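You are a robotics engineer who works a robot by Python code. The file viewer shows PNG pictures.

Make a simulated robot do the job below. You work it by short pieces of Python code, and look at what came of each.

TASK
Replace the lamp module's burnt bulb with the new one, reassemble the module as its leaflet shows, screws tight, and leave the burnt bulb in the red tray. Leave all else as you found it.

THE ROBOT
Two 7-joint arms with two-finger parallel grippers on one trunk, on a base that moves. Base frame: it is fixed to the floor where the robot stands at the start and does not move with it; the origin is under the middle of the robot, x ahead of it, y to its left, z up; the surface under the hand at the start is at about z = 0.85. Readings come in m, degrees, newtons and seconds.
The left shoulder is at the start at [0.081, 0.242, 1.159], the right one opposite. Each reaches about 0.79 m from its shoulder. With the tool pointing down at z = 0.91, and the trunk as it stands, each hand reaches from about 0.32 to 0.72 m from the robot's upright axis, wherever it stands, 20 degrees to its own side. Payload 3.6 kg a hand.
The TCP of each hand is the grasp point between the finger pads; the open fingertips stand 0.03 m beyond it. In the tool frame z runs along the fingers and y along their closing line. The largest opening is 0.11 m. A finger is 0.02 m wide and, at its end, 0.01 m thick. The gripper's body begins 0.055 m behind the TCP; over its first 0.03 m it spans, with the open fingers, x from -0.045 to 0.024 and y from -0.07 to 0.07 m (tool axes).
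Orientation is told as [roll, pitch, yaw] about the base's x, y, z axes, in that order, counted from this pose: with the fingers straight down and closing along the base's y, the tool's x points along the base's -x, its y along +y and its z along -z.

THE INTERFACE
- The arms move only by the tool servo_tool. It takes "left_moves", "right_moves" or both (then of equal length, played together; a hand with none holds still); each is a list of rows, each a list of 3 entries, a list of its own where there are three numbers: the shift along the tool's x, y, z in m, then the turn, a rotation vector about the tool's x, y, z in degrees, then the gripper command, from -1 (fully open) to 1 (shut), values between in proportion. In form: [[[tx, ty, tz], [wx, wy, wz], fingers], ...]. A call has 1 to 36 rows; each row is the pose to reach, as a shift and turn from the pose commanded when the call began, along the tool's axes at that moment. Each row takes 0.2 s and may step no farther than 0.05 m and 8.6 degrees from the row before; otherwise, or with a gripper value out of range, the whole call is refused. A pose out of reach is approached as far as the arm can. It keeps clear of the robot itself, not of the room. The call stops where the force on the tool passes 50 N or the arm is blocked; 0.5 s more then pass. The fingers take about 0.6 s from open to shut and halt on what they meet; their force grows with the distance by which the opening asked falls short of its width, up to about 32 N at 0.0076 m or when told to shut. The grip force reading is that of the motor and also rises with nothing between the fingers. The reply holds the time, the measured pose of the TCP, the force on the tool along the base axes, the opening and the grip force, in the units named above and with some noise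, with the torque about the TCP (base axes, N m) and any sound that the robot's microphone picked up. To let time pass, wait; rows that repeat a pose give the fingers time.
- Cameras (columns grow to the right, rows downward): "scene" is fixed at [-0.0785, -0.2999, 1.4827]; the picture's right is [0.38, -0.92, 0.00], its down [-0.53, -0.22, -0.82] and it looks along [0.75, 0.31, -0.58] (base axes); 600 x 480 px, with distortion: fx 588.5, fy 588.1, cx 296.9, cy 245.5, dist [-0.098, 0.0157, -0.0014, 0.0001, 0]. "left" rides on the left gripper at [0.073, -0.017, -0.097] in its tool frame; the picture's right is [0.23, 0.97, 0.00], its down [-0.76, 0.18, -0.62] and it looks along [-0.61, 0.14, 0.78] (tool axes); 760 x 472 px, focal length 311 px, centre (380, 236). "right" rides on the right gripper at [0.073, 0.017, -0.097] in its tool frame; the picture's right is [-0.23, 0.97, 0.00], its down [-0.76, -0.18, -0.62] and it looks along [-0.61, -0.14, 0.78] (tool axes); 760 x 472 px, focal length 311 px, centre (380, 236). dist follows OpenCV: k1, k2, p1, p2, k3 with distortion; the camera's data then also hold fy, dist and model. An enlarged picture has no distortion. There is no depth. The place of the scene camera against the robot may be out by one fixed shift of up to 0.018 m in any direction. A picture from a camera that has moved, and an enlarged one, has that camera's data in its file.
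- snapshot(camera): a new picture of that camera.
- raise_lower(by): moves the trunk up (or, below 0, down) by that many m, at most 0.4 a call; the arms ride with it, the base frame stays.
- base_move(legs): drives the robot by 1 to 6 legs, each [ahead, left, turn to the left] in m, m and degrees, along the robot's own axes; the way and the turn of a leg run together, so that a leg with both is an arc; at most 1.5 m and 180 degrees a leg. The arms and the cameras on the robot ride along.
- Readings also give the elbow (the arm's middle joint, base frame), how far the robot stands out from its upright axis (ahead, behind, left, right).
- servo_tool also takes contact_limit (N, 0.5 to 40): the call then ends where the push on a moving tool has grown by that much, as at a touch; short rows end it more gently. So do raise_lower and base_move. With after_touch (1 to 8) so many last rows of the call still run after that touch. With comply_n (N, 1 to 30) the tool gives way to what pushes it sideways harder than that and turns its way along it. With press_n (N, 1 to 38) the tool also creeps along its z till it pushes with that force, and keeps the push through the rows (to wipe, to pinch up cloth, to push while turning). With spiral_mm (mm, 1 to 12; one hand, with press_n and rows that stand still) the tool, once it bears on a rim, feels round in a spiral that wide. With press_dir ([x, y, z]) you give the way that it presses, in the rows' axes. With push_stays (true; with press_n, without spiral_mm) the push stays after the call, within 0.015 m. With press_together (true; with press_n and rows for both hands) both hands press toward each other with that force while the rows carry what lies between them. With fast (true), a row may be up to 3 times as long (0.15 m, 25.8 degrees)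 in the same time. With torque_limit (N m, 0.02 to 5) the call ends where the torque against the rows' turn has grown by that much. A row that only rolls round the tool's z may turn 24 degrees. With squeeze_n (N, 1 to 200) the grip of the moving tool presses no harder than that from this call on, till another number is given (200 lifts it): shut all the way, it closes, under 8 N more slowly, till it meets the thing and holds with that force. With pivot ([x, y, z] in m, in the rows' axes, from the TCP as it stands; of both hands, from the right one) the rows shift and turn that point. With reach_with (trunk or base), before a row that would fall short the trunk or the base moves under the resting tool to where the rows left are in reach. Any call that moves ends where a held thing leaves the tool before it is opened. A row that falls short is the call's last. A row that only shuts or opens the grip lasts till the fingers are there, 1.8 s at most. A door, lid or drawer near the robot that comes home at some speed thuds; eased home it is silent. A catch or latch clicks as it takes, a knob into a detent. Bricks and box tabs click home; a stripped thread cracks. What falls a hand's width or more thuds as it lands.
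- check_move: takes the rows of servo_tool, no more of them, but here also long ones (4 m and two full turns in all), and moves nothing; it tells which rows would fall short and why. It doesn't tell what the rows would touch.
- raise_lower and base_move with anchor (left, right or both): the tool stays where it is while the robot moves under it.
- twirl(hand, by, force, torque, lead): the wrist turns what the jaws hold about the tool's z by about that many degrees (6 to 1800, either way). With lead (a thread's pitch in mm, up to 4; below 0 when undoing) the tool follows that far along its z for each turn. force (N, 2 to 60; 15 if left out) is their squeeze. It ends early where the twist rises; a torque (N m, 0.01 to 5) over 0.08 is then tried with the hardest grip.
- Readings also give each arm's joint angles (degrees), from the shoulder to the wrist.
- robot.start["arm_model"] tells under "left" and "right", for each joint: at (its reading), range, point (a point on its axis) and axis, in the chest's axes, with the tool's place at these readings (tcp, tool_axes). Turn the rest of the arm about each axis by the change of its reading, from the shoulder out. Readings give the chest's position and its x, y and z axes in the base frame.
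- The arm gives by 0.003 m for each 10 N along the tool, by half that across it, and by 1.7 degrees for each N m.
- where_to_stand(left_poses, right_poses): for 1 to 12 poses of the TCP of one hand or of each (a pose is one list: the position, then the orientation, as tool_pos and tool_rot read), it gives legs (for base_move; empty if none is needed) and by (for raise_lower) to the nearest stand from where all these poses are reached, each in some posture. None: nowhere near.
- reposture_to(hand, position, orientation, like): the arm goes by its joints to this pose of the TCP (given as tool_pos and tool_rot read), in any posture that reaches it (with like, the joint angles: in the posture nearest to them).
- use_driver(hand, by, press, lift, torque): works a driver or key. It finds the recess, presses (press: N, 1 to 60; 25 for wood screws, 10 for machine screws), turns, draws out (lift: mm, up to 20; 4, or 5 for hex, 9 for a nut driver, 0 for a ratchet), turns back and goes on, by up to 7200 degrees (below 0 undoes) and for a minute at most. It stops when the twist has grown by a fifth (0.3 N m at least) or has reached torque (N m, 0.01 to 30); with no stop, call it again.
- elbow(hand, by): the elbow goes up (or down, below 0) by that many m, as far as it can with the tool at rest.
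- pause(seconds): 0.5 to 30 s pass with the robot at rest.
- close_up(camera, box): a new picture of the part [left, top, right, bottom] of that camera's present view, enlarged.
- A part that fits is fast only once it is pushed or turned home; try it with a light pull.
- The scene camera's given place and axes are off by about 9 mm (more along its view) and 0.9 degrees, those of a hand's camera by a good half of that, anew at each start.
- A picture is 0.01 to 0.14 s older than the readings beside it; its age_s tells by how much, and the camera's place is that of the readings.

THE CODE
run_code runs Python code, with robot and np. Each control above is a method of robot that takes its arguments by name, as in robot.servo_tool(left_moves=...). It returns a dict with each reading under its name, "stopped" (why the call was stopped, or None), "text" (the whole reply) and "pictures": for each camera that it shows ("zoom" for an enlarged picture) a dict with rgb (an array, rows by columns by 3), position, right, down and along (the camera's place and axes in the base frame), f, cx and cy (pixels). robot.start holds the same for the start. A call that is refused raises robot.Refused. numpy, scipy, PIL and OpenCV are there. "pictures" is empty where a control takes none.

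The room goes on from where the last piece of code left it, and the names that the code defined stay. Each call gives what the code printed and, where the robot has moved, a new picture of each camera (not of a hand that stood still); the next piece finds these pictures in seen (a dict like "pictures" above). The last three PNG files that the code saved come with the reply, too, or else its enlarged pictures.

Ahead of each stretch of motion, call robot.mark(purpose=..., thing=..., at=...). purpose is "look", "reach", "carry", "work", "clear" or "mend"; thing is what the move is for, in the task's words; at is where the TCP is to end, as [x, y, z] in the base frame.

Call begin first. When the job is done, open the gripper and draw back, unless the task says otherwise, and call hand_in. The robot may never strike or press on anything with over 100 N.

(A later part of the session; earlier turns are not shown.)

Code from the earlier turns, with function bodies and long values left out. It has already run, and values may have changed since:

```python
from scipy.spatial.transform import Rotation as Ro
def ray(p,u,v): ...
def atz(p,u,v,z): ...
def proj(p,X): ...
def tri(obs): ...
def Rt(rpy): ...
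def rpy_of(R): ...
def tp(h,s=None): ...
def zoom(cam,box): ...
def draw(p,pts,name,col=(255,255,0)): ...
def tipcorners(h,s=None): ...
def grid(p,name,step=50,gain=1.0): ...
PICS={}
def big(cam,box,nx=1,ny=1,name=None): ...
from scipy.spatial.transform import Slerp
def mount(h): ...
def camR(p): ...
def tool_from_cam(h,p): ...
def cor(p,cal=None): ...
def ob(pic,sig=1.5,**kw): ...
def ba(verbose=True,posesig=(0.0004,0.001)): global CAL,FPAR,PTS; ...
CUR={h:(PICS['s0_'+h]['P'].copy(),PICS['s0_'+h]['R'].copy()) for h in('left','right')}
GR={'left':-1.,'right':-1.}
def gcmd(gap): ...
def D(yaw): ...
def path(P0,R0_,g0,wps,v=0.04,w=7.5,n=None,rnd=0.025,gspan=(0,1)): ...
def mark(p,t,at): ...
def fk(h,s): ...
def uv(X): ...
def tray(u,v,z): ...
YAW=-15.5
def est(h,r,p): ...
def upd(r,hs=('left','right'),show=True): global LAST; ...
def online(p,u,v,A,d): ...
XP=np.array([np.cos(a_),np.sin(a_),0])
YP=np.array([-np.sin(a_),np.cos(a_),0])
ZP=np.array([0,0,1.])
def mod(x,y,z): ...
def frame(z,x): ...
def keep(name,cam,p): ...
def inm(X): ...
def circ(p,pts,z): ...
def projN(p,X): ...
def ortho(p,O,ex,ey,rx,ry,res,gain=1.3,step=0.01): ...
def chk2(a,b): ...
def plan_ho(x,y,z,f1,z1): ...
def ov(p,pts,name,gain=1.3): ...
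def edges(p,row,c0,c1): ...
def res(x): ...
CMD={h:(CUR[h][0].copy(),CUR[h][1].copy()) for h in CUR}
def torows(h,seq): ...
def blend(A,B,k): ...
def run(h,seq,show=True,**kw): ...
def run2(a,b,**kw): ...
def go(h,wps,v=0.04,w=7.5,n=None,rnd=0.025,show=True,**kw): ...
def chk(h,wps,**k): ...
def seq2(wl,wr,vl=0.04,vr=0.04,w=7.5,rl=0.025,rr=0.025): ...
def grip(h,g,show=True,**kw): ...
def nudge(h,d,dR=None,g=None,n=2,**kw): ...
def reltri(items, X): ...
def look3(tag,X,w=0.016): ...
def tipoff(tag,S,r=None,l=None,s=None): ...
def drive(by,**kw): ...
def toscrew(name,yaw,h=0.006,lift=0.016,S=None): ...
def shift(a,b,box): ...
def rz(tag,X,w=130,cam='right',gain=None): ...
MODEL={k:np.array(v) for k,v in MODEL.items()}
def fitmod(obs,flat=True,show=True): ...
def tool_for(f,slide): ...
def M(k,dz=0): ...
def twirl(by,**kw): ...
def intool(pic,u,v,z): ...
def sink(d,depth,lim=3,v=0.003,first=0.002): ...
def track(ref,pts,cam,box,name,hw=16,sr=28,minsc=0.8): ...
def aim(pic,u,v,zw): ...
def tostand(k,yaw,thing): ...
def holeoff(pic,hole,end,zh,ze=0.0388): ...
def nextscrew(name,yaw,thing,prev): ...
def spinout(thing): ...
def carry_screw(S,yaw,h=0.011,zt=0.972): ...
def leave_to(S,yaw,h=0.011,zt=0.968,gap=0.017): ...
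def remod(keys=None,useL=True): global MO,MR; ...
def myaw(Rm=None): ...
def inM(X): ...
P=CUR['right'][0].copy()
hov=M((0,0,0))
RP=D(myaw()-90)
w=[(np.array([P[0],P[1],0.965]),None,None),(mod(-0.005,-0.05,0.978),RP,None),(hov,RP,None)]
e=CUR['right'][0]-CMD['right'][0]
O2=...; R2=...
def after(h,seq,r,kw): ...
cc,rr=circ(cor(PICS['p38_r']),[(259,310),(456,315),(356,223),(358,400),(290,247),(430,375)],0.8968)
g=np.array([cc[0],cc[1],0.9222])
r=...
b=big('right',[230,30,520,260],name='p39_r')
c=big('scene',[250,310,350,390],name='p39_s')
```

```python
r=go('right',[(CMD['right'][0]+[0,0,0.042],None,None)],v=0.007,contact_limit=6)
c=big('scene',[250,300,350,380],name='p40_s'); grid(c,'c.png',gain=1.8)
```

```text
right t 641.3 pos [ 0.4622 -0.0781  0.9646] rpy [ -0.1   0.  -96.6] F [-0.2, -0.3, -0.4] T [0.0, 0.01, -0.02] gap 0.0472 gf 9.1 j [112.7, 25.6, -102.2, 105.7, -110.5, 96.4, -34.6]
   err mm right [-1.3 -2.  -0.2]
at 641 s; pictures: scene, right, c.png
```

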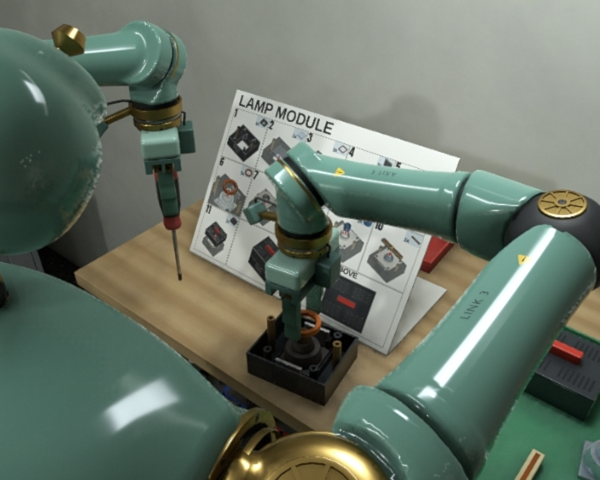

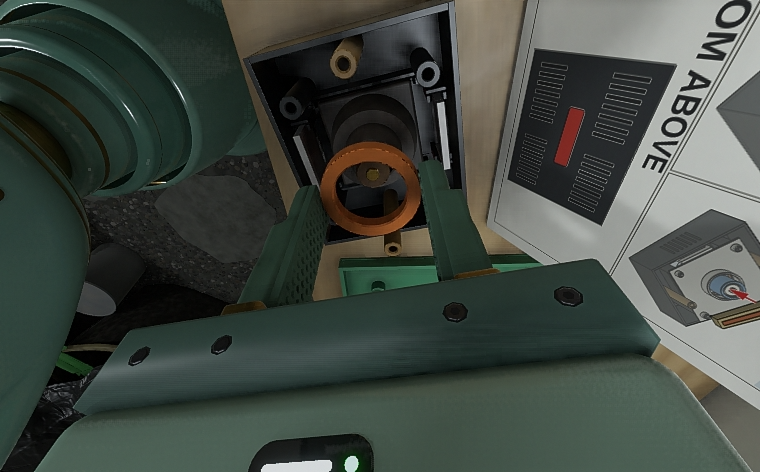

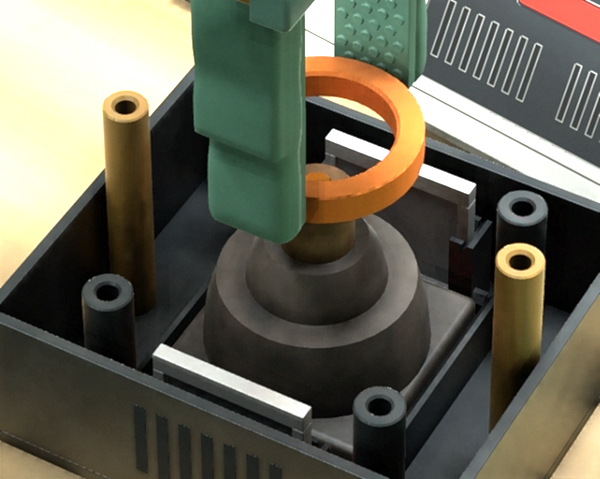

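```python
rp=tray(0.135,0.062,0.896)
P=CMD['right'][0].copy()
w=[(P+[0,0,0.006],None,None),(tray(0.11,0.0,0.968),None,None),(rp+[0,0,0.035],None,None),(rp,None,None)]
mark('carry','orange ring',rp-[0,0,0.008]); go('right',w,v=0.035,rnd=0.02)
P=CMD['right'][0].copy()
r=go('right',[(P-[0,0,0.014],None,None)],v=0.003,contact_limit=3)
RING_LAY=(CUR['right'][0].copy(),CUR['right'][1].copy())
if r['stopped'] and abs(CUR['right'][0][2]-0.887)<0.004:
    mark('clear','orange ring',CUR['right'][0]+[0,0,0.05]); grip('right',gcmd(0.06),show=False)
    b=big('right',[230,30,520,280],name='p41_r'); grid(b,'b.png',gain=1.2)
c=big('scene',[250,300,350,380],name='p41_s'); grid(c,'c.png',gain=1.8)
grid(PICS['p11_r_red'],'a.png',gain=1.3)
```

```text
right t 643.6 pos [ 0.4998 -0.2799  0.8954] rpy [ -0.1   0.1 -96.6] F [0.5, -0.1, 0.0] T [-0.02, 0.0, -0.03] gap 0.0472 gf 8.8 j [109.1, 52.4, -111.6, 103.2, -114.2, 88.4, -59.9]
   err mm right [-0.9 -1.8 -0.6]
right t 645.1 pos [ 0.5013 -0.2784  0.8876] rpy [ -0.    0.  -96.6] F [-0.3, -0.8, -0.3] T [0.0, -0.02, 0.02] gap 0.0472 gf 9.1 j [107.9, 52.0, -111.6, 102.7, -114.6, 87.4, -59.4]
STOPPED: stopped in row 5 (right hand): the force on the tool changed by as much as was asked; the commanded pose now lies on the row's line, as far along as the tool got
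  >> ["stopped in row 5 (right hand): the force on the tool changed by as much as was asked; the commanded pose now lies on the row's line, as far along as the tool got"]
at 646 s; pictures: scene, right, b.png, c.png, a.png
```

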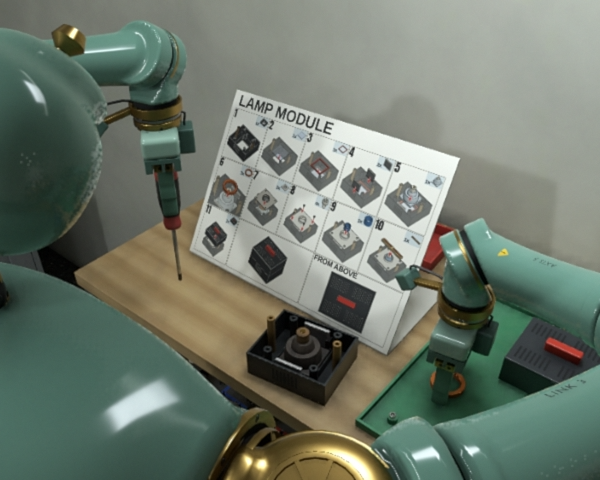

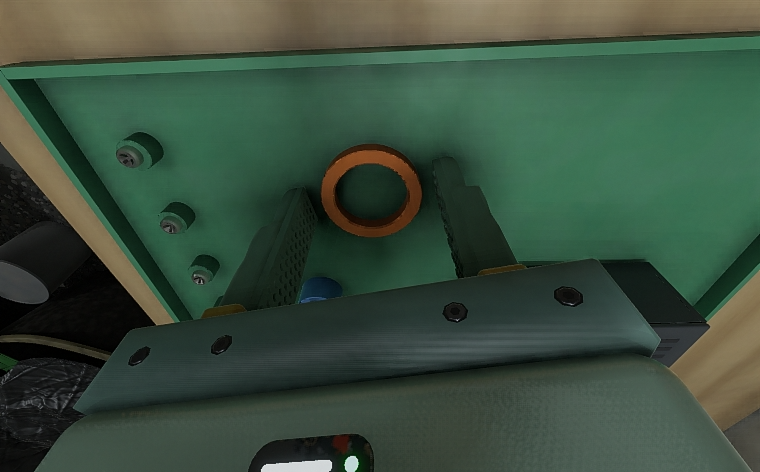

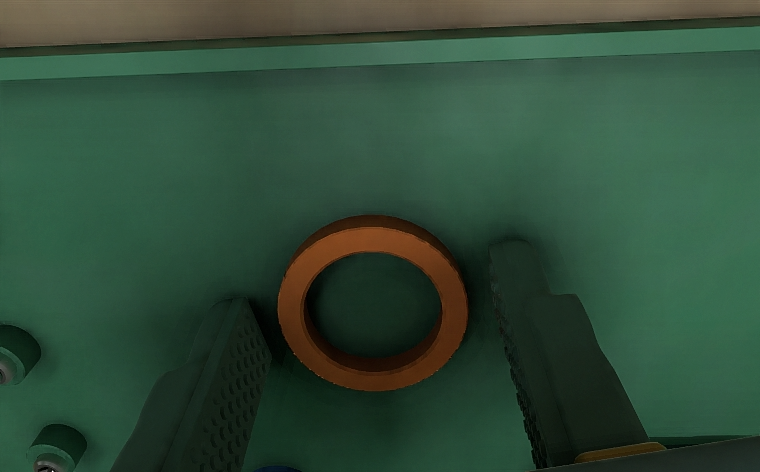

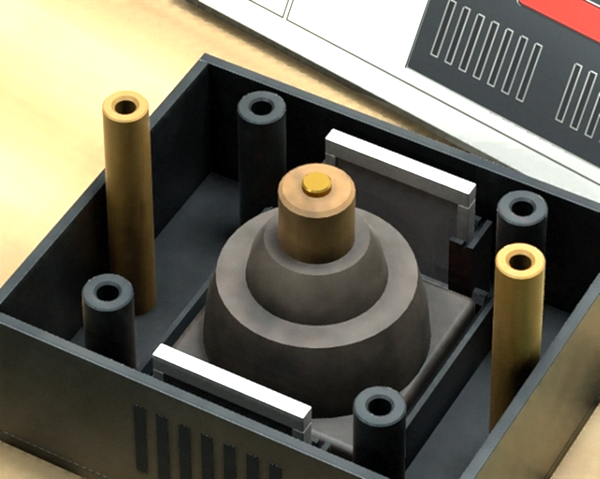

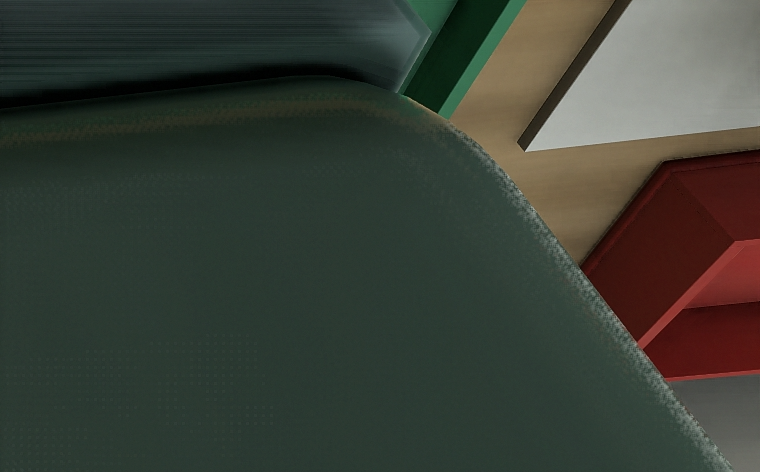

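```python
a,b=cor(PICS['p11_r_red']),cor(PICS['p5_s_red'])
for n,p1,p2 in(('rim corner',(735,241),(188,289)),('foot corner',(663,160),(180,334)),('leaflet foot',(525,152),(260,411))):
    X,e=tri([(a,*p1),(b,*p2)]); print(n,inm(X),np.round(e,4))
print('far rim corner',inm(atz(b,316,146,0.872)),'far rim left',inm(atz(b,213,109,0.872)),'table back',inm(atz(b,600,243,0.85)),inm(atz(b,330,145,0.85)))
q=cor(PICS['p17_rf']); print('near wall seen to',inm(atz(q,759,364,0.85)),inm(atz(q,759,389,0.872)))
print('neck base',inM(online(cor(PICS['p41_s']),316,263,M((-0.007,-0.005,0)),ZP)),'neck top',inM(online(cor(PICS['p41_s']),316,216,M((-0.007,-0.005,0)),ZP)))
def Rtilt(head,tau):
    h=np.radians(head); t=np.radians(tau); hv=XP*np.cos(h)+YP*np.sin(h)
    return frame(hv*np.sin(t)-ZP*np.cos(t),hv*np.cos(t)+ZP*np.sin(t))
for head,tau in((55,60),(55,70),(45,60),(65,60),(60,50)):
    R1=Rtilt(head,tau); T=mod(0.352,0.012,0.90)-0.022*R1[:,2]
    print(head,tau,inm(T-0.19*R1[:,2]).round(3),robot.where_to_stand(right_poses=[list(T)+list(rpy_of(R1))])['text'].replace('\n',' '),'|',robot.check_move(right_moves=torows('right',[(mod(0.1,-0.25,1.0),Rtilt(80,50),0),(T+[0,0,0.05],R1,0),(T,R1,0)]))['text'][:330])
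```

```text
rim corner [ 0.2957 -0.0452  0.876 ] [0.0005 0.0005]
foot corner [ 0.298  -0.0438  0.852 ] [0.0007 0.0007]
leaflet foot [ 0.2717 -0.0908  0.8559] [0.0002 0.0002]
far rim corner [ 0.4189 -0.0393  0.872 ] far rim left [0.4179 0.0066 0.872 ] table back [ 0.4565 -0.1481  0.85  ] [ 0.4547 -0.0321  0.85  ]
near wall seen to [0.3113 0.026  0.85  ] [0.3054 0.0053 0.872 ]
neck base [-0.007 -0.005  0.05 ] neck top [-0.007  -0.005   0.0653]
55 60 [ 0.247 -0.138  1.006] legs: [[0.075, 0.0, 0.0]] by: -0.1 | every row is in reach
55 70 [ 0.238 -0.151  0.973] legs: [] by: -0.2 | every row is in reach
45 60 [ 0.222 -0.118  1.006] legs: [] by: -0.2 | every row is in reach
65 60 [ 0.274 -0.154  1.006] legs: [[0.15, 0.0, 0.0]] by: 0.0 | right hand would fall short: row 2, 3 (row 2: the arm is stretched; short by 0.01 m and 0.0 degrees; the last pose is in reach with the trunk moved by -0.15 m; with reach_with the robot looks for a place from which the rows are in reach)
60 50 [ 0.271 -0.129  1.036] legs: [[0.15, 0.0, 0.0]] by: 0.0 | right hand would fall short: row 2, 3 (row 2: the arm is stretched; short by 0.007 m and 0.0 degrees; the last pose is in reach with the trunk moved by -0.15 m; with reach_with the robot looks for a place from which the rows are in reach)
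at 646 s; pictures: scene
```

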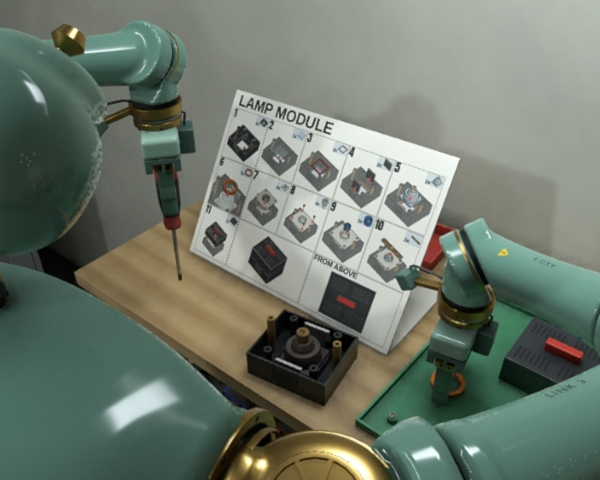

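```python
TAU=60; HEAD=58
turn=myaw()-YAW
RB0=Rtilt(HEAD+turn,TAU); RB1=Rtilt(HEAD+2,TAU)
neck=mod(-0.0016,-0.0003,0.9147)
gb=neck-0.020*RB0[:,2]
def tcp(x,y,z,R): return mod(x,y,z)-0.020*R[:,2]
P=CMD['right'][0].copy()
w1=[(P+[0,0,0.045],None,gcmd(0.06)),(tcp(0.02,-0.09,0.965,RB0),Rtilt(HEAD+turn+3,TAU-15),gcmd(0.04)),(gb+[0,0,0.025],RB0,gcmd(0.034))]
w2=[(gb,RB0,gcmd(0.032))]
w3=[(gb+[0,0,0.075],None,1),(tcp(0.03,-0.14,0.99,RB0),None,1),(tcp(0.28,-0.16,0.975,RB1),RB1,1),(tcp(0.343,-0.07,0.95,RB1),None,1)]
w4=[(tcp(0.343,0.002,0.945,RB1),None,1),(tcp(0.343,0.002,0.90,RB1),None,1)]
print(chk('right',w1))
print(robot.check_move(right_moves=torows('right',[(p,r_ if r_ is not None else (RB0 if i<6 else RB1),0) for i,(p,r_,g) in enumerate([(w1[0][0],CMD['right'][1],0)]+w1[1:]+w2+w3+w4)]))['text'])
LA,LB=mod(0.086,-0.089,0.85),mod(0.244,-0.089,1.11)
def dleaf(X):
    e=(LB-LA)/np.linalg.norm(LB-LA); s=np.clip((X-LA)@e,0,np.linalg.norm(LB-LA)); t=np.clip((X-LA)@YP,0,0.42); return np.linalg.norm(X-(LA+s*e+t*YP))
def clear(P,R,elb=None,held=0.045):
    elb=np.array([0.081,-0.242,1.159]) if elb is None else np.array(elb); W=P-0.19*R[:,2]
    body=min(dleaf(P+R@[x,y,z]) for x in(-0.045,0.024) for y in np.linspace(-0.07,0.07,7) for z in(-0.055,-0.085,-0.11))
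    return np.round([body,dleaf(P+R@[0.08,0.018,-0.105])-0.03,dleaf(W)-0.05,min(dleaf(W+(elb-W)*t) for t in np.linspace(0,1,60))-0.043,dleaf(P+0.02*R[:,2]-[0,0,0.05])-held],3)
for p,r_,g in path(gb,RB0,1,w3+w4,rnd=0.03): print(inm(p+0.02*r_[:,2]).round(3),clear(p,r_))
```

```text
every row is in reach
every row is in reach
[-0.002 -0.     0.936] [0.095 0.167 0.198 0.205 0.05 ]
[-0.001 -0.002  0.974] [0.114 0.186 0.217 0.224 0.068]
[ 0.004 -0.025  0.99 ] [0.124 0.19  0.228 0.235 0.072]
[ 0.013 -0.064  0.99 ] [0.137 0.187 0.238 0.245 0.064]
[ 0.021 -0.102  0.99 ] [0.15  0.191 0.253 0.26  0.058]
[ 0.036 -0.133  0.99 ] [0.162 0.194 0.263 0.27  0.055]
[ 0.07  -0.143  0.988] [0.153 0.175 0.25  0.257 0.035]
[ 0.109 -0.146  0.985] [0.14  0.151 0.23  0.237 0.017]
[ 0.149 -0.149  0.983] [0.126 0.131 0.213 0.22  0.016]
[ 0.188 -0.153  0.98 ] [0.111 0.116 0.199 0.206 0.033]
[ 0.228 -0.156  0.978] [0.094 0.108 0.188 0.195 0.06 ]
[ 0.266 -0.157  0.975] [0.081 0.106 0.18  0.187 0.088]
[ 0.295 -0.138  0.969] [0.061 0.092 0.158 0.165 0.106]
[ 0.317 -0.107  0.96 ] [0.046 0.074 0.126 0.132 0.122]
[ 0.337 -0.075  0.952] [0.042 0.065 0.096 0.102 0.142]
[ 0.343 -0.038  0.948] [0.03  0.058 0.062 0.067 0.15 ]
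[ 0.343 -0.004  0.94 ] [0.034 0.059 0.033 0.035 0.154]
[0.343 0.002 0.914] [0.047 0.072 0.036 0.032 0.167]
[0.343 0.002 0.9  ] [0.054 0.079 0.041 0.034 0.175]
at 646 s; pictures: scene
```

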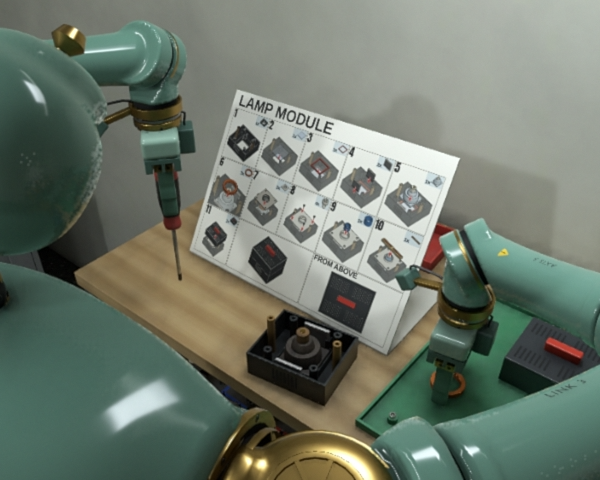

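```python
mark('reach','burnt bulb',gb)
r=go('right',w1,v=0.03,rnd=0.02)
b=big('right',[230,30,520,260],name='p42_r'); grid(b,'b.png',gain=1.8)
print(r['right_elbow'])
```

```text
right t 649.0 pos [ 0.4514 -0.09    0.9489] rpy [   0.2   59.9 -128.6] F [-0.2, 0.7, -1.1] T [0.01, 0.03, 0.01] gap 0.035 gf 0.0 j [77.0, 58.7, -86.6, 136.0, -161.7, 42.8, 36.4]
   err mm right [-1.2  0.2 -0.8]
[0.2589, -0.4929, 1.066]
at 649 s; pictures: scene, right, b.png
```

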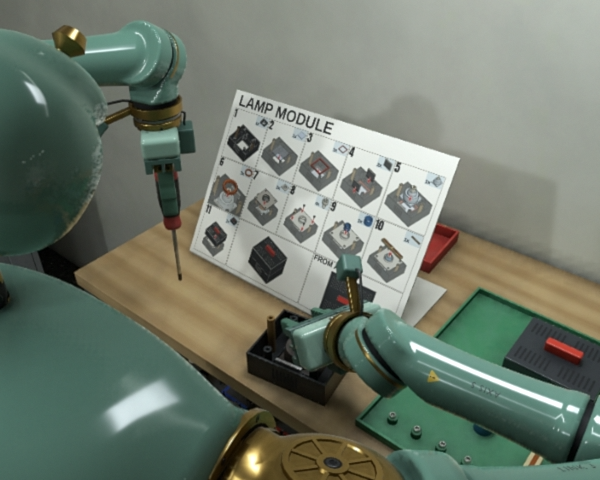

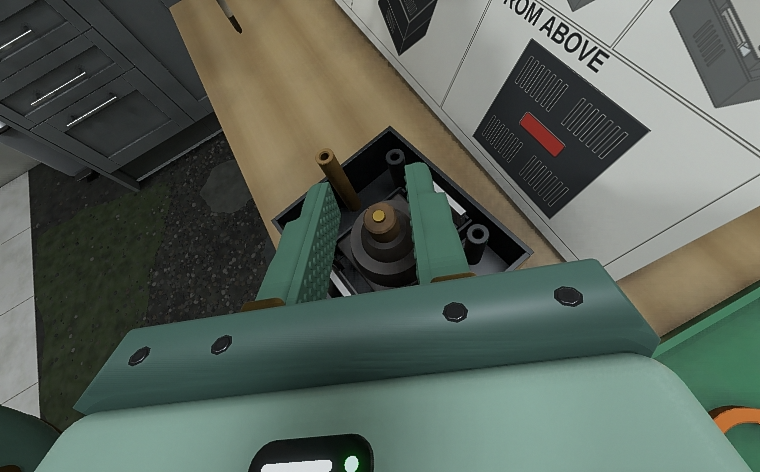

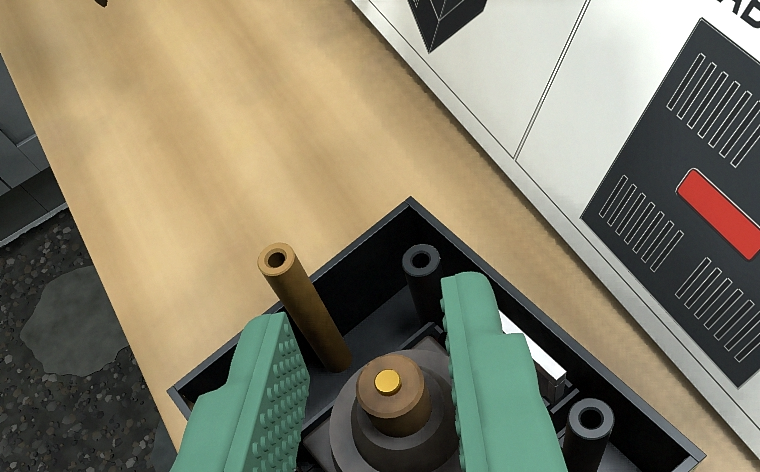

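```python
X=atz(cor(PICS['p42_r']),387,381,0.9192); print(inm(X))
fitmod({'p42_r':dict(post_L=(276,259),o_BL=(421,259),o_BR=(591,418),r_BL=(409,196),r_FL=(166,391))})
neck=np.array([X[0],X[1],0.9148]); gb=neck-0.020*RB0[:,2]
c=chk('right',[(gb,RB0,gcmd(0.03)),(gb+[0,0,0.075],None,None)],v=0.01); print(c)
if c.startswith('every'):
    mark('reach','burnt bulb',gb)
    r=go('right',[(gb,RB0,gcmd(0.03))],v=0.007,contact_limit=4)
    P,R=CUR['right']; print(R.T@(neck-P))
    b=big('right',[270,100,480,300],name='p43_r'); grid(b,'b.png',gain=1.8)
    a=big('left',[100,150,226,260],name='p43_l'); grid(a,'a.png',gain=1.8)
```

```text
[-0.002   0.0013  0.9192]
module [-0.0014  0.001   0.85  ] turn [0.   0.   9.19] rms mm 0.17
every row is in reach
right t 650.7 pos [ 0.453  -0.0894  0.9234] rpy [   0.1   59.9 -128.8] F [0.3, 0.6, -0.3] T [-0.01, 0.01, -0.01] gap 0.0322 gf 0.1 j [68.3, 57.3, -82.0, 133.4, -163.9, 41.9, 33.3]
   err mm right [ 0.5 -0.9 -1.4]
[ 0.0015 -0.001   0.0197]
at 651 s; pictures: scene, right, b.png, a.png
```

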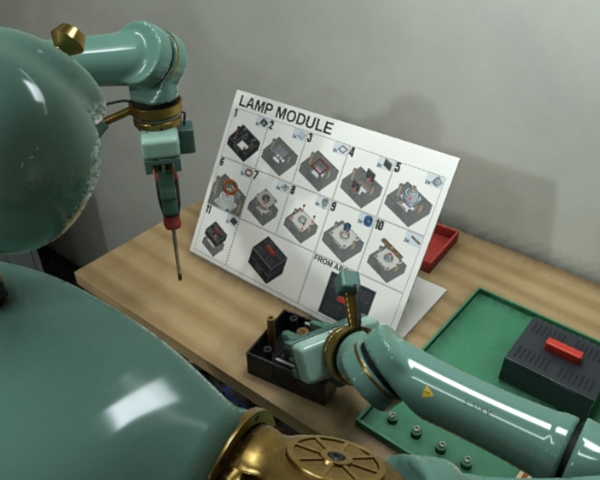

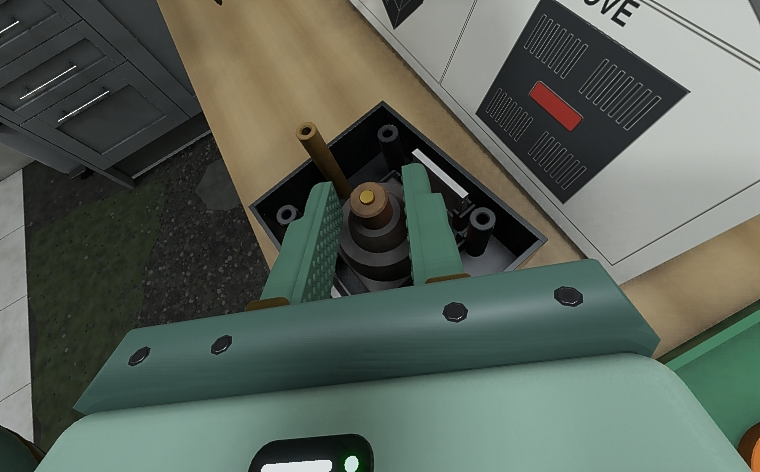

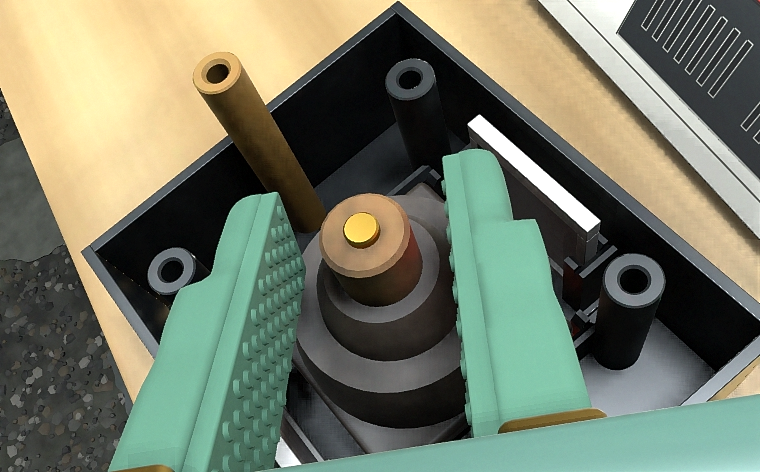

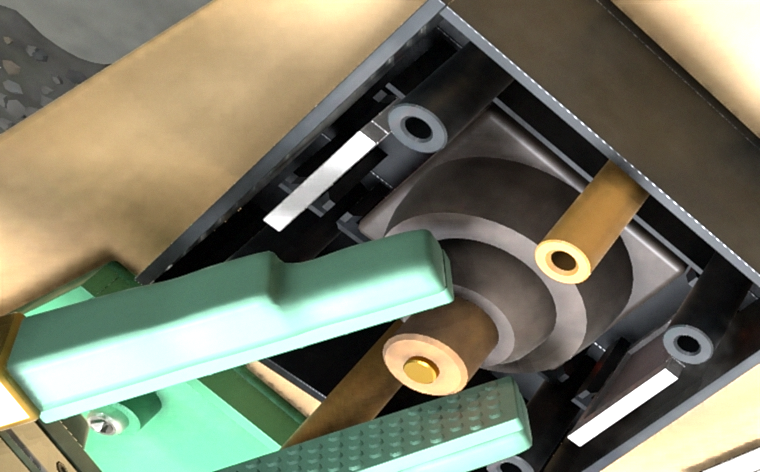

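```python
P,R=CMD['right']
mark('work','burnt bulb',P+[0,0,0.075])
t=P+[0,0,0.0006]-0.0003*R[:,1]
r=run('right',[(t,R,gcmd(0.026)),(t,R,1.0)],squeeze_n=25)
if 0.014<r['right_finger_gap']<0.02:
    OLD_GRIP=(CUR['right'][0].copy(),CUR['right'][1].copy())
    r=go('right',[(CMD['right'][0]+[0,0,0.04],None,None)],v=0.005,contact_limit=7)
    b=big('right',[250,80,520,300],name='p44_r'); grid(b,'b.png',gain=1.8)
    a=big('left',[90,150,226,280],name='p44_l'); grid(a,'a.png',gain=1.8)
```

```text
right t 652.3 pos [ 0.4513 -0.0885  0.9256] rpy [   0.1   60.2 -128.7] F [1.1, 0.2, 3.2] T [0.08, -0.08, 0.0] gap 0.017 gf 21.3 j [68.0, 57.4, -81.7, 133.8, -164.4, 42.0, 33.5]
   err mm right [-1.3  0.2  0.9]
right t 654.6 pos [ 0.4521 -0.087   0.9648] rpy [  -0.1   59.8 -129. ] F [0.4, -0.9, -1.0] T [-0.03, 0.02, 0.0] gap 0.017 gf 21.5 j [73.9, 57.8, -79.9, 136.7, -157.4, 46.9, 30.9]
   err mm right [ 0.1  1.6 -0.3]
at 655 s; pictures: scene, right, b.png, a.png
```

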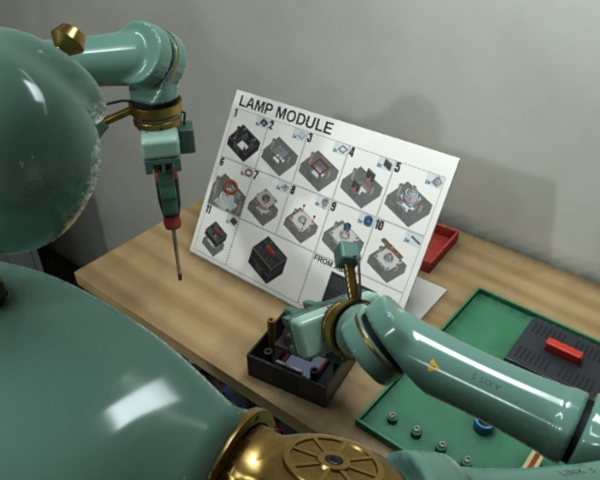

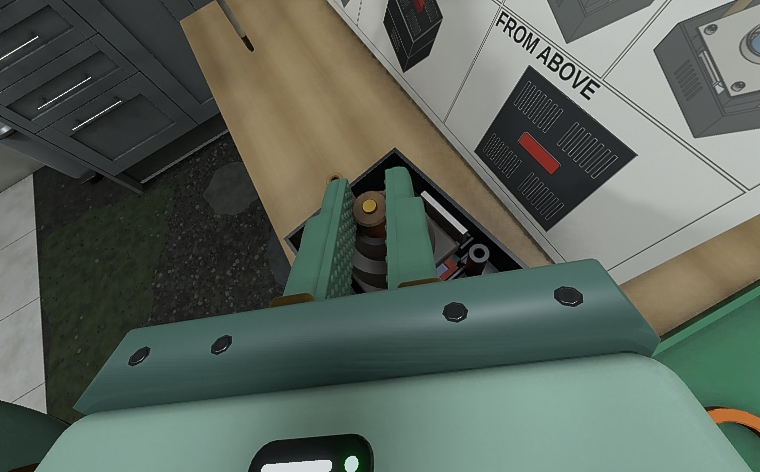

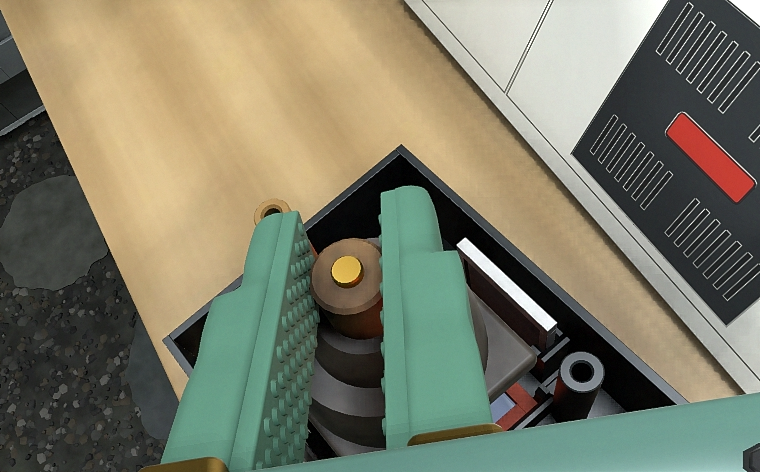

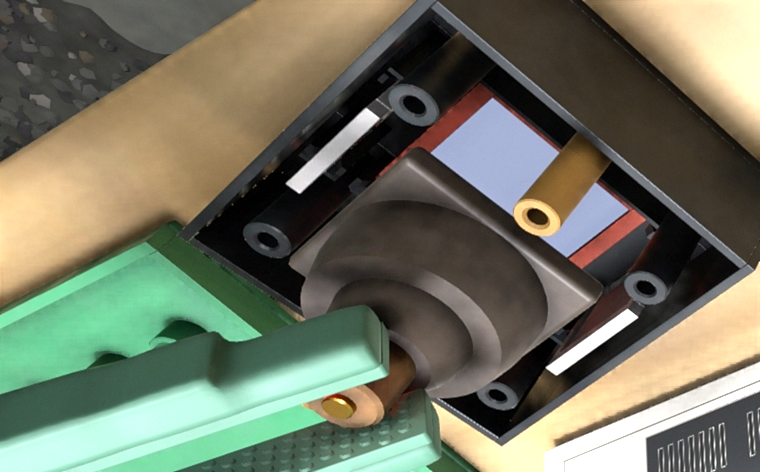

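```python
P=CMD['right'][0].copy()
w3=[(P+[0,0,0.035],None,1),(tcp(0.02,-0.155,0.99,RB0),None,1),(tcp(0.27,-0.17,0.975,RB1),RB1,1),(tcp(0.343,-0.06,0.95,RB1),None,1)]
w4=[(tcp(0.343,0.002,0.945,RB1),None,1),(tcp(0.343,0.002,0.90,RB1),None,1)]
c=chk('right',w3+w4,rnd=0.03); print(c)
if c.startswith('every'):
    mark('carry','burnt bulb',w4[-1][0])
    r=go('right',w3,rnd=0.03); print(inm(r['right_elbow']),clear(*CUR['right'],r['right_elbow']))
    c=big('scene',[250,300,350,380],name='p45_s'); grid(c,'c.png',gain=1.8)
```

```text
every row is in reach
right t 658.2 pos [ 0.7662 -0.2395  0.9629] rpy [   0.2   60.2 -135.3] F [-0.3, -0.1, -0.8] T [-0.02, 0.02, 0.02] gap 0.017 gf 21.4 j [86.7, 31.6, -74.7, 43.6, -69.8, 48.3, -69.6]
   err mm right [-0.9 -1.1  2.9]
[-0.0197 -0.321   1.0802] [0.036 0.063 0.084 0.091 0.147]
at 658 s; pictures: scene, right, c.png
```

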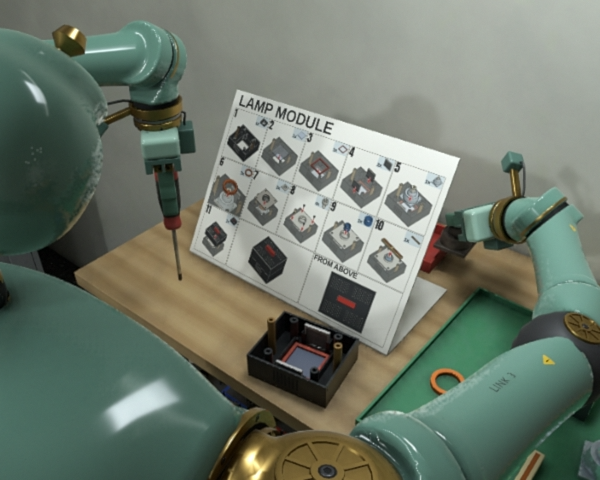

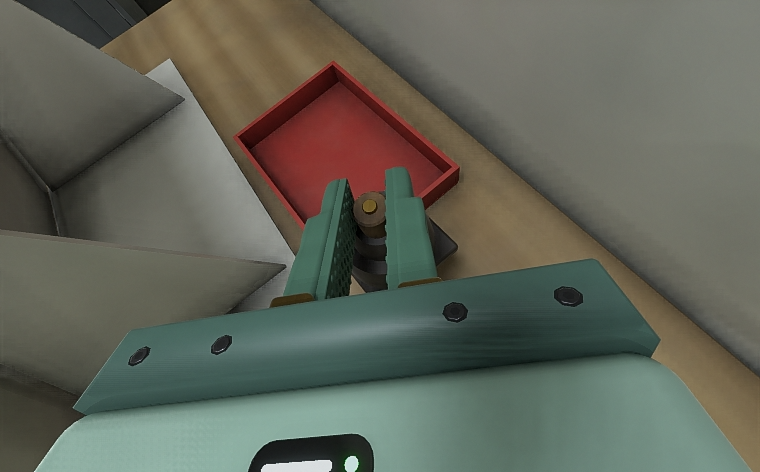

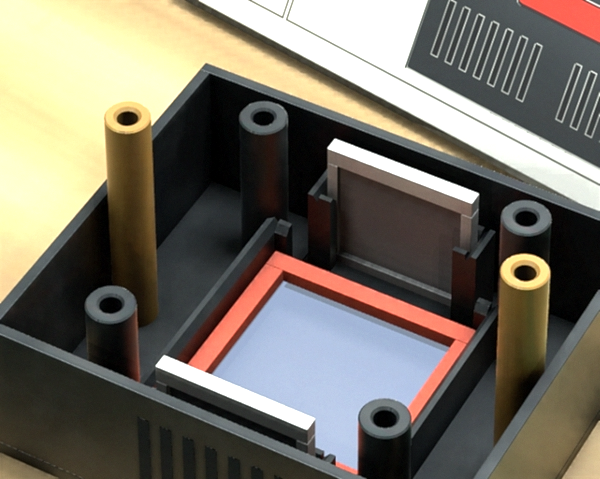

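```python
q=cor(keep('p45_r','right',seen['right']))
for n,(u,v,z) in dict(nearL=(234,137,.875),farL=(333,61,.875),farR=(460,167,.875),gus1=(287,266,.854),gus2=(186,99,.854),footL=(170,59,.854)).items(): print(n,inm(atz(q,u,v,z)))
P,R=CUR['right']; X=atz(q,369,207,P[2]+0.02*R[2,2]+0.0036); print('bulb top',inm(X),inm(P+0.02*R[:,2])); print('flange corner',inm(atz(q,458,248,P[2]+0.02*R[2,2]-0.05))-inm(X))
T=tcp(0.345,0.004,0.907,RB1)
print([inm(T+RB1@[x,y,-0.055]).round(3) for x in(-0.045,0.024) for y in(-0.065,0.065)])
```

```text
nearL [0.2956 0.1222 0.875 ]
farL [0.4119 0.1277 0.875 ]
farR [ 0.4191 -0.0395  0.875 ]
gus1 [ 0.2696 -0.0061  0.854 ]
gus2 [0.2719 0.2416 0.854 ]
footL [0.2811 0.3228 0.854 ]
bulb top [ 0.34   -0.0648  0.9565] [ 0.3424 -0.0613  0.9529]
flange corner [ 0.0299 -0.0269 -0.0536]
[array([ 0.245, -0.039,  0.906]), array([ 0.358, -0.104,  0.906]), array([ 0.262, -0.009,  0.965]), array([ 0.375, -0.074,  0.965])]
at 658 s; pictures: none, as the robot has not moved
```

```python
w4=[(tcp(0.346,0.005,0.946,RB1),None,1),(tcp(0.346,0.005,0.918,RB1),None,1)]
c=chk('right',w4+[(tcp(0.346,0.005,0.90,RB1),None,1)],v=0.02); print(c)
if c.startswith('every'):
    r=go('right',w4,v=0.02,rnd=0.008); print(inm(r['right_elbow']),clear(*CUR['right'],r['right_elbow']))
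    keep('p46_r','right',robot.snapshot(camera='right')['pictures']['right'])
    if not r['stopped']:
        r=go('right',[(CMD['right'][0]-[0,0,0.018],None,None)],v=0.003,contact_limit=3)
        P,R=CUR['right']; print(inm(P+0.02*R[:,2]))
        b=big('right',[220,60,560,300],name='p47_r'); grid(b,'b.png',gain=1.6)
        c=big('scene',[395,190,495,280],name='p47_s'); grid(c,'c.png',gain=1.4)
```

```text
every row is in reach
right t 659.9 pos [ 0.7875 -0.1749  0.928 ] rpy [   0.2   60.1 -135.3] F [-0.3, 0.0, -1.0] T [-0.02, 0.02, 0.0] gap 0.017 gf 21.5 j [85.3, 17.5, -72.7, 27.7, -68.8, 46.7, -75.4]
   err mm right [0.1 1.7 0. ]
[-0.0154 -0.2436  1.0676] [0.047 0.072 0.032 0.034 0.168]
right t 661.6 pos [ 0.7875 -0.1761  0.9183] rpy [   0.1   60.2 -135.3] F [-0.4, -0.5, -1.2] T [0.03, -0.05, 0.01] gap 0.017 gf 21.9 j [84.6, 15.9, -71.5, 24.3, -67.8, 47.5, -79.0]
STOPPED: stopped in row 6 (right hand): the force on the tool changed by as much as was asked; the commanded pose now lies on the row's line, as far along as the tool got
  >> ["stopped in row 6 (right hand): the force on the tool changed by as much as was asked; the commanded pose now lies on the row's line, as far along as the tool got"]
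[0.346  0.0055 0.9084]
at 662 s; pictures: scene, right, b.png, c.png
```

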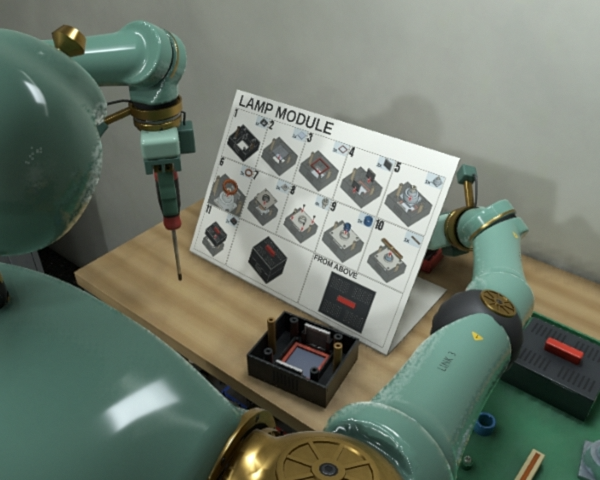

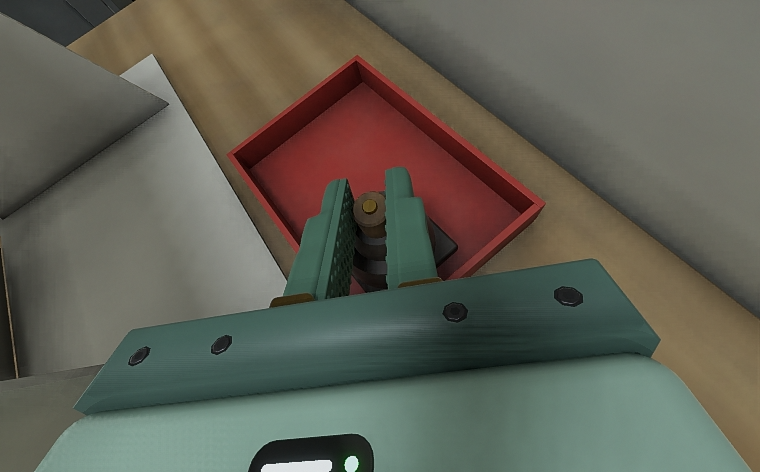

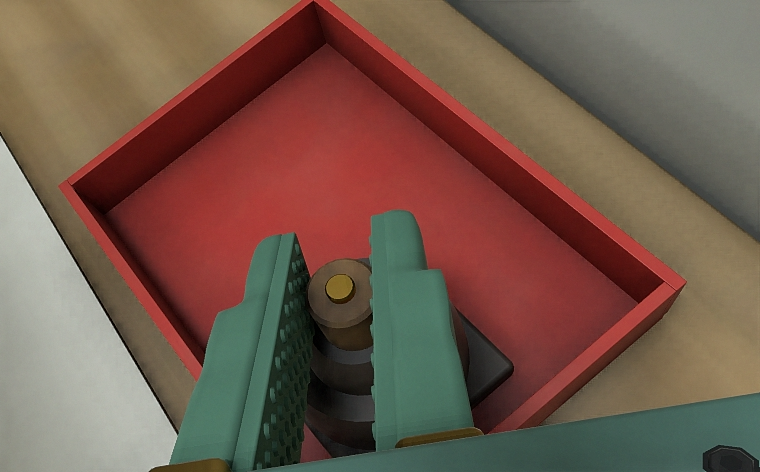

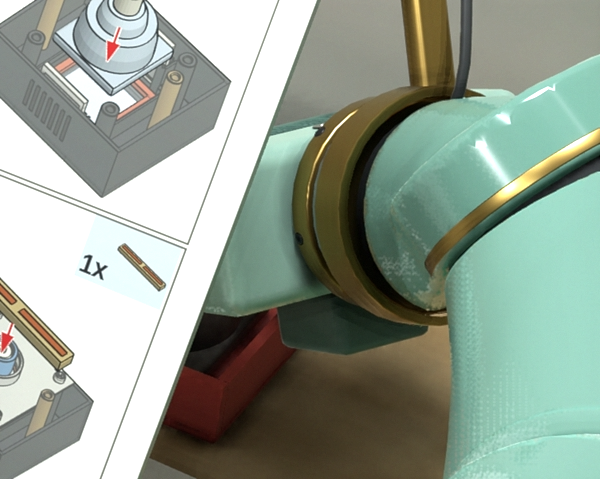

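```python
P,R=CMD['right']
mark('clear','burnt bulb',P-0.05*R[:,2])
grip('right',gcmd(0.036),show=False)
hov=tray(0.140,0.286,0.957); RN=D(-96.5)
w=[(P-0.04*R[:,2]+[0,0,0.012],None,None),(tcp(0.305,-0.13,0.97,RB1),None,None),(tray(0.17,0.24,0.985),Slerp([0,1],Ro.from_matrix([RB1,RN]))(0.85).as_matrix(),gcmd(0.032)),(hov,RN,gcmd(0.032))]
c=chk('right',w,v=0.035); print(c,np.min([clear(p,r_) for p,r_,g in path(P,R,0,w,v=0.035)],0))
b=big('right',[220,60,560,300],name='p48_r'); grid(b,'a.png',gain=1.6)
if c.startswith('every'):
    mark('reach','new bulb',hov); r=go('right',w,v=0.035,rnd=0.02)
    b=big('right',[270,80,480,250],name='p49_r'); grid(b,'b.png',gain=1.3)
    c=big('scene',[395,200,495,280],name='p49_s'); grid(c,'c.png',gain=1.4)
```

```text
every row is in reach [0.021 0.046 0.039 0.04  0.103]
right t 665.8 pos [ 0.4379 -0.4901  0.9572] rpy [ -0.1   0.1 -96.4] F [0.6, 0.1, 0.4] T [0.02, 0.0, 0.03] gap 0.0325 gf 0.0 j [109.8, 82.9, -99.0, 100.0, -123.9, 109.2, -101.8]
   err mm right [-1.2  3.5  0.2]
at 666 s; pictures: scene, right, a.png, b.png, c.png
```

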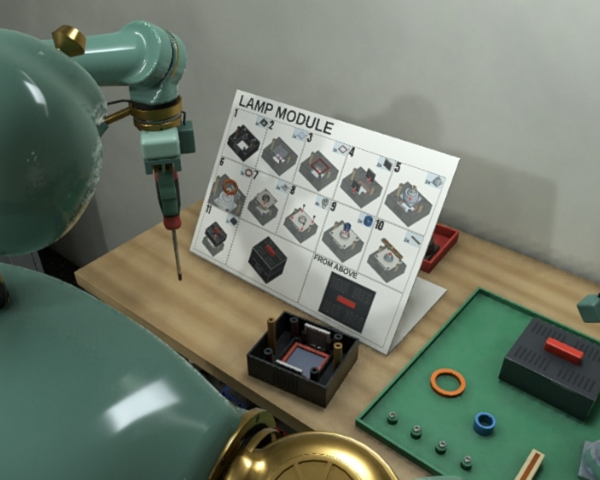

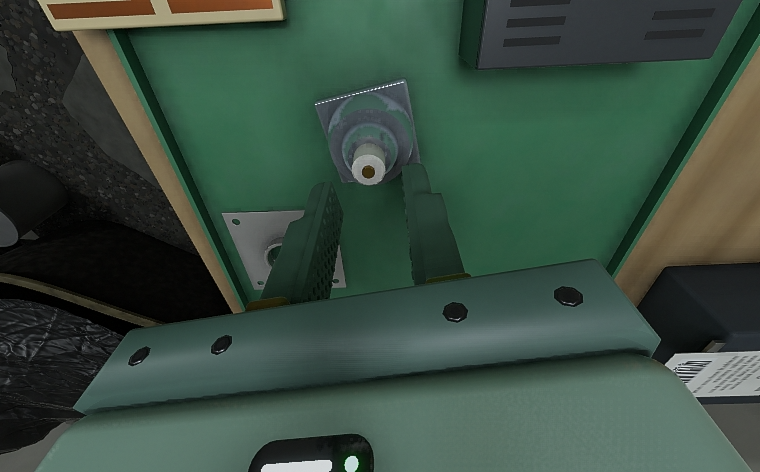

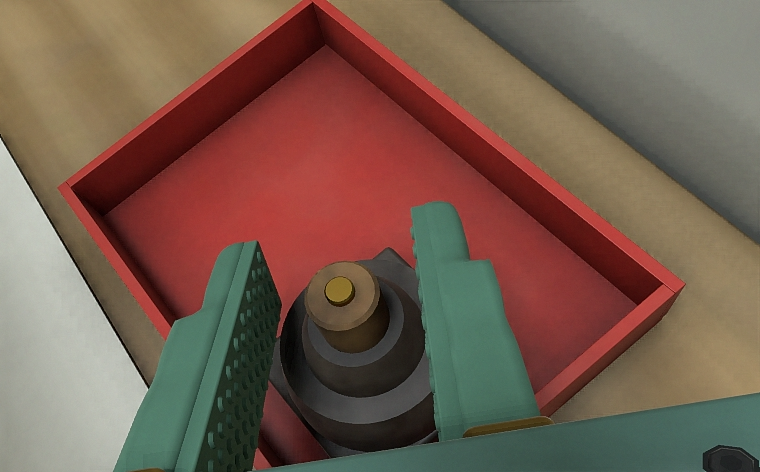

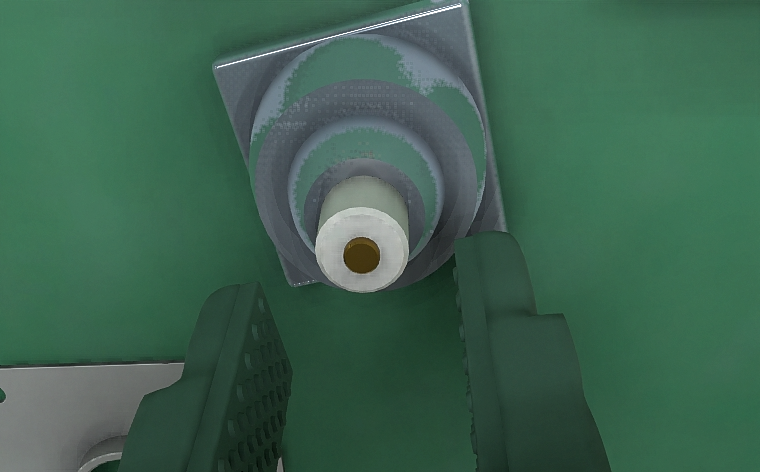

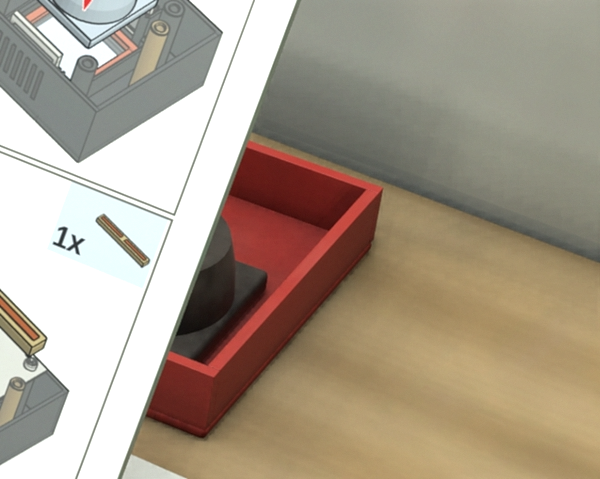

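```python
b=big('right',[290,65,450,195],name='p49_r2'); grid(b,'b.png',gain=1.4)
q=cor(PICS['p49_r'])
for z in(0.858,0.859,0.860):
    c1,c2,c3=[atz(q,u,v,z) for u,v in[(213,67),(468,1),(290,287)]]
    print(z,(c2+c3)/2,np.linalg.norm(c2-c1),np.linalg.norm(c3-c1),myaw(np.c_[c2-c1,c2-c1]),myaw(np.c_[c3-c1,c3-c1]))
for z in(0.911,0.9125,0.914): print(atz(q,361.5,257,z))
c=big('scene',[230,300,370,412],name='p50_s'); grid(c,'c.png',gain=1.8)
a=big('left',[90,120,270,280],name='p50_l'); grid(a,'a.png',gain=2.0)
remod()
```

```text
0.858 [ 0.4364 -0.4894  0.858 ] 0.05752817713977493 0.056557202643420026 -5.762856373629686 -95.99736703974483
0.859 [ 0.4365 -0.4891  0.859 ] 0.057241721415114084 0.056275581787806034 -5.762856373629681 -95.99736703974479
0.86 [ 0.4367 -0.4887  0.86  ] 0.056955265690453186 0.055993960932192166 -5.762856373629683 -95.9973670397448
[ 0.4367 -0.488   0.911 ]
[ 0.437  -0.4873  0.9125]
[ 0.4373 -0.4866  0.914 ]
module [-0.0032 -0.0024  0.85  ] turn 9.12 n 12 res [0.1 0.2 0.2 0.2 0.1 0.1 0.1 0.  0.1 0.2 0.1 0.2]
at 666 s; pictures: b.png, c.png, a.png
```

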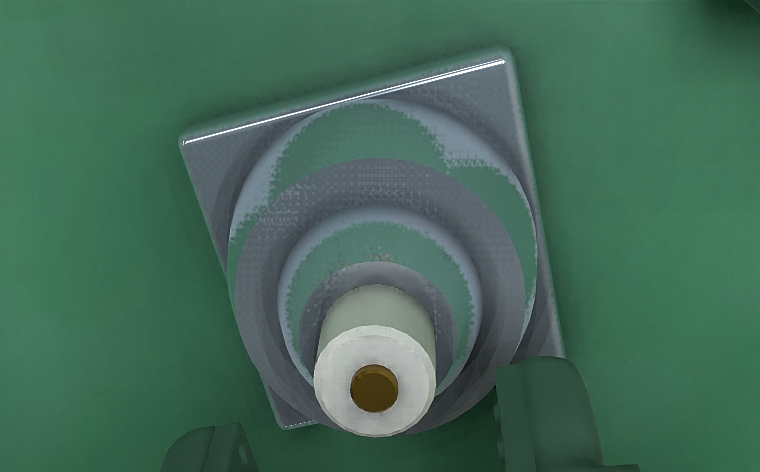

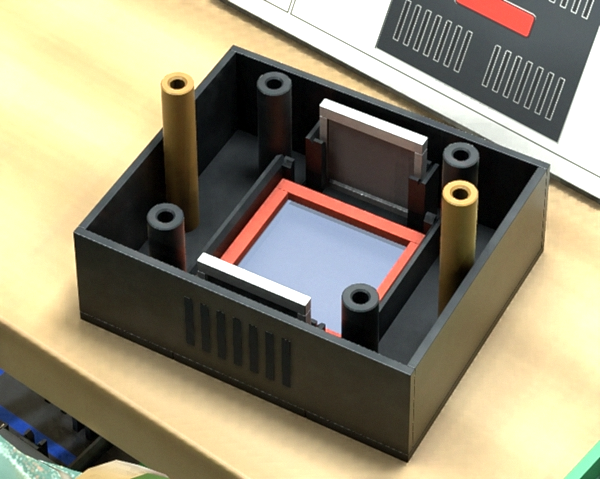

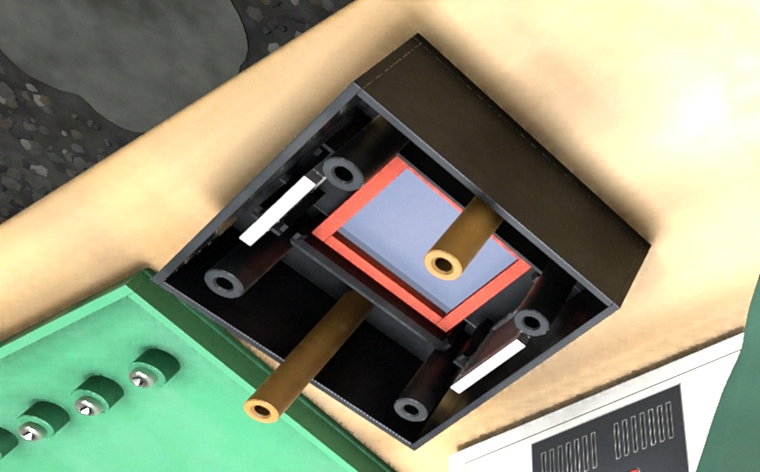

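```python
RN=D(-96.0); g=np.array([0.4366,-0.4886,0.9255])
mark('reach','new bulb',g)
r=go('right',[(g+[0,0,0.014],RN,None),(g,RN,gcmd(0.028))],v=0.011,rnd=0.005)
b=big('right',[290,75,460,235],name='p51_r'); grid(b,'a.png',gain=1.4)
P,R=CUR['right']; print(R.T@(np.array([0.4366,-0.4886,0.911])-P))
```

```text
right t 667.1 pos [ 0.4369 -0.4881  0.9259] rpy [ -0.1  -0.2 -95.9] F [0.6, -0.7, 0.2] T [-0.01, -0.03, 0.03] gap 0.0288 gf 0.1 j [105.5, 82.8, -100.0, 100.7, -122.5, 102.4, -98.2]
   err mm right [0.3 0.5 0.4]
[-0.0005 -0.0002  0.0149]
at 667 s; pictures: scene, right, a.png
```

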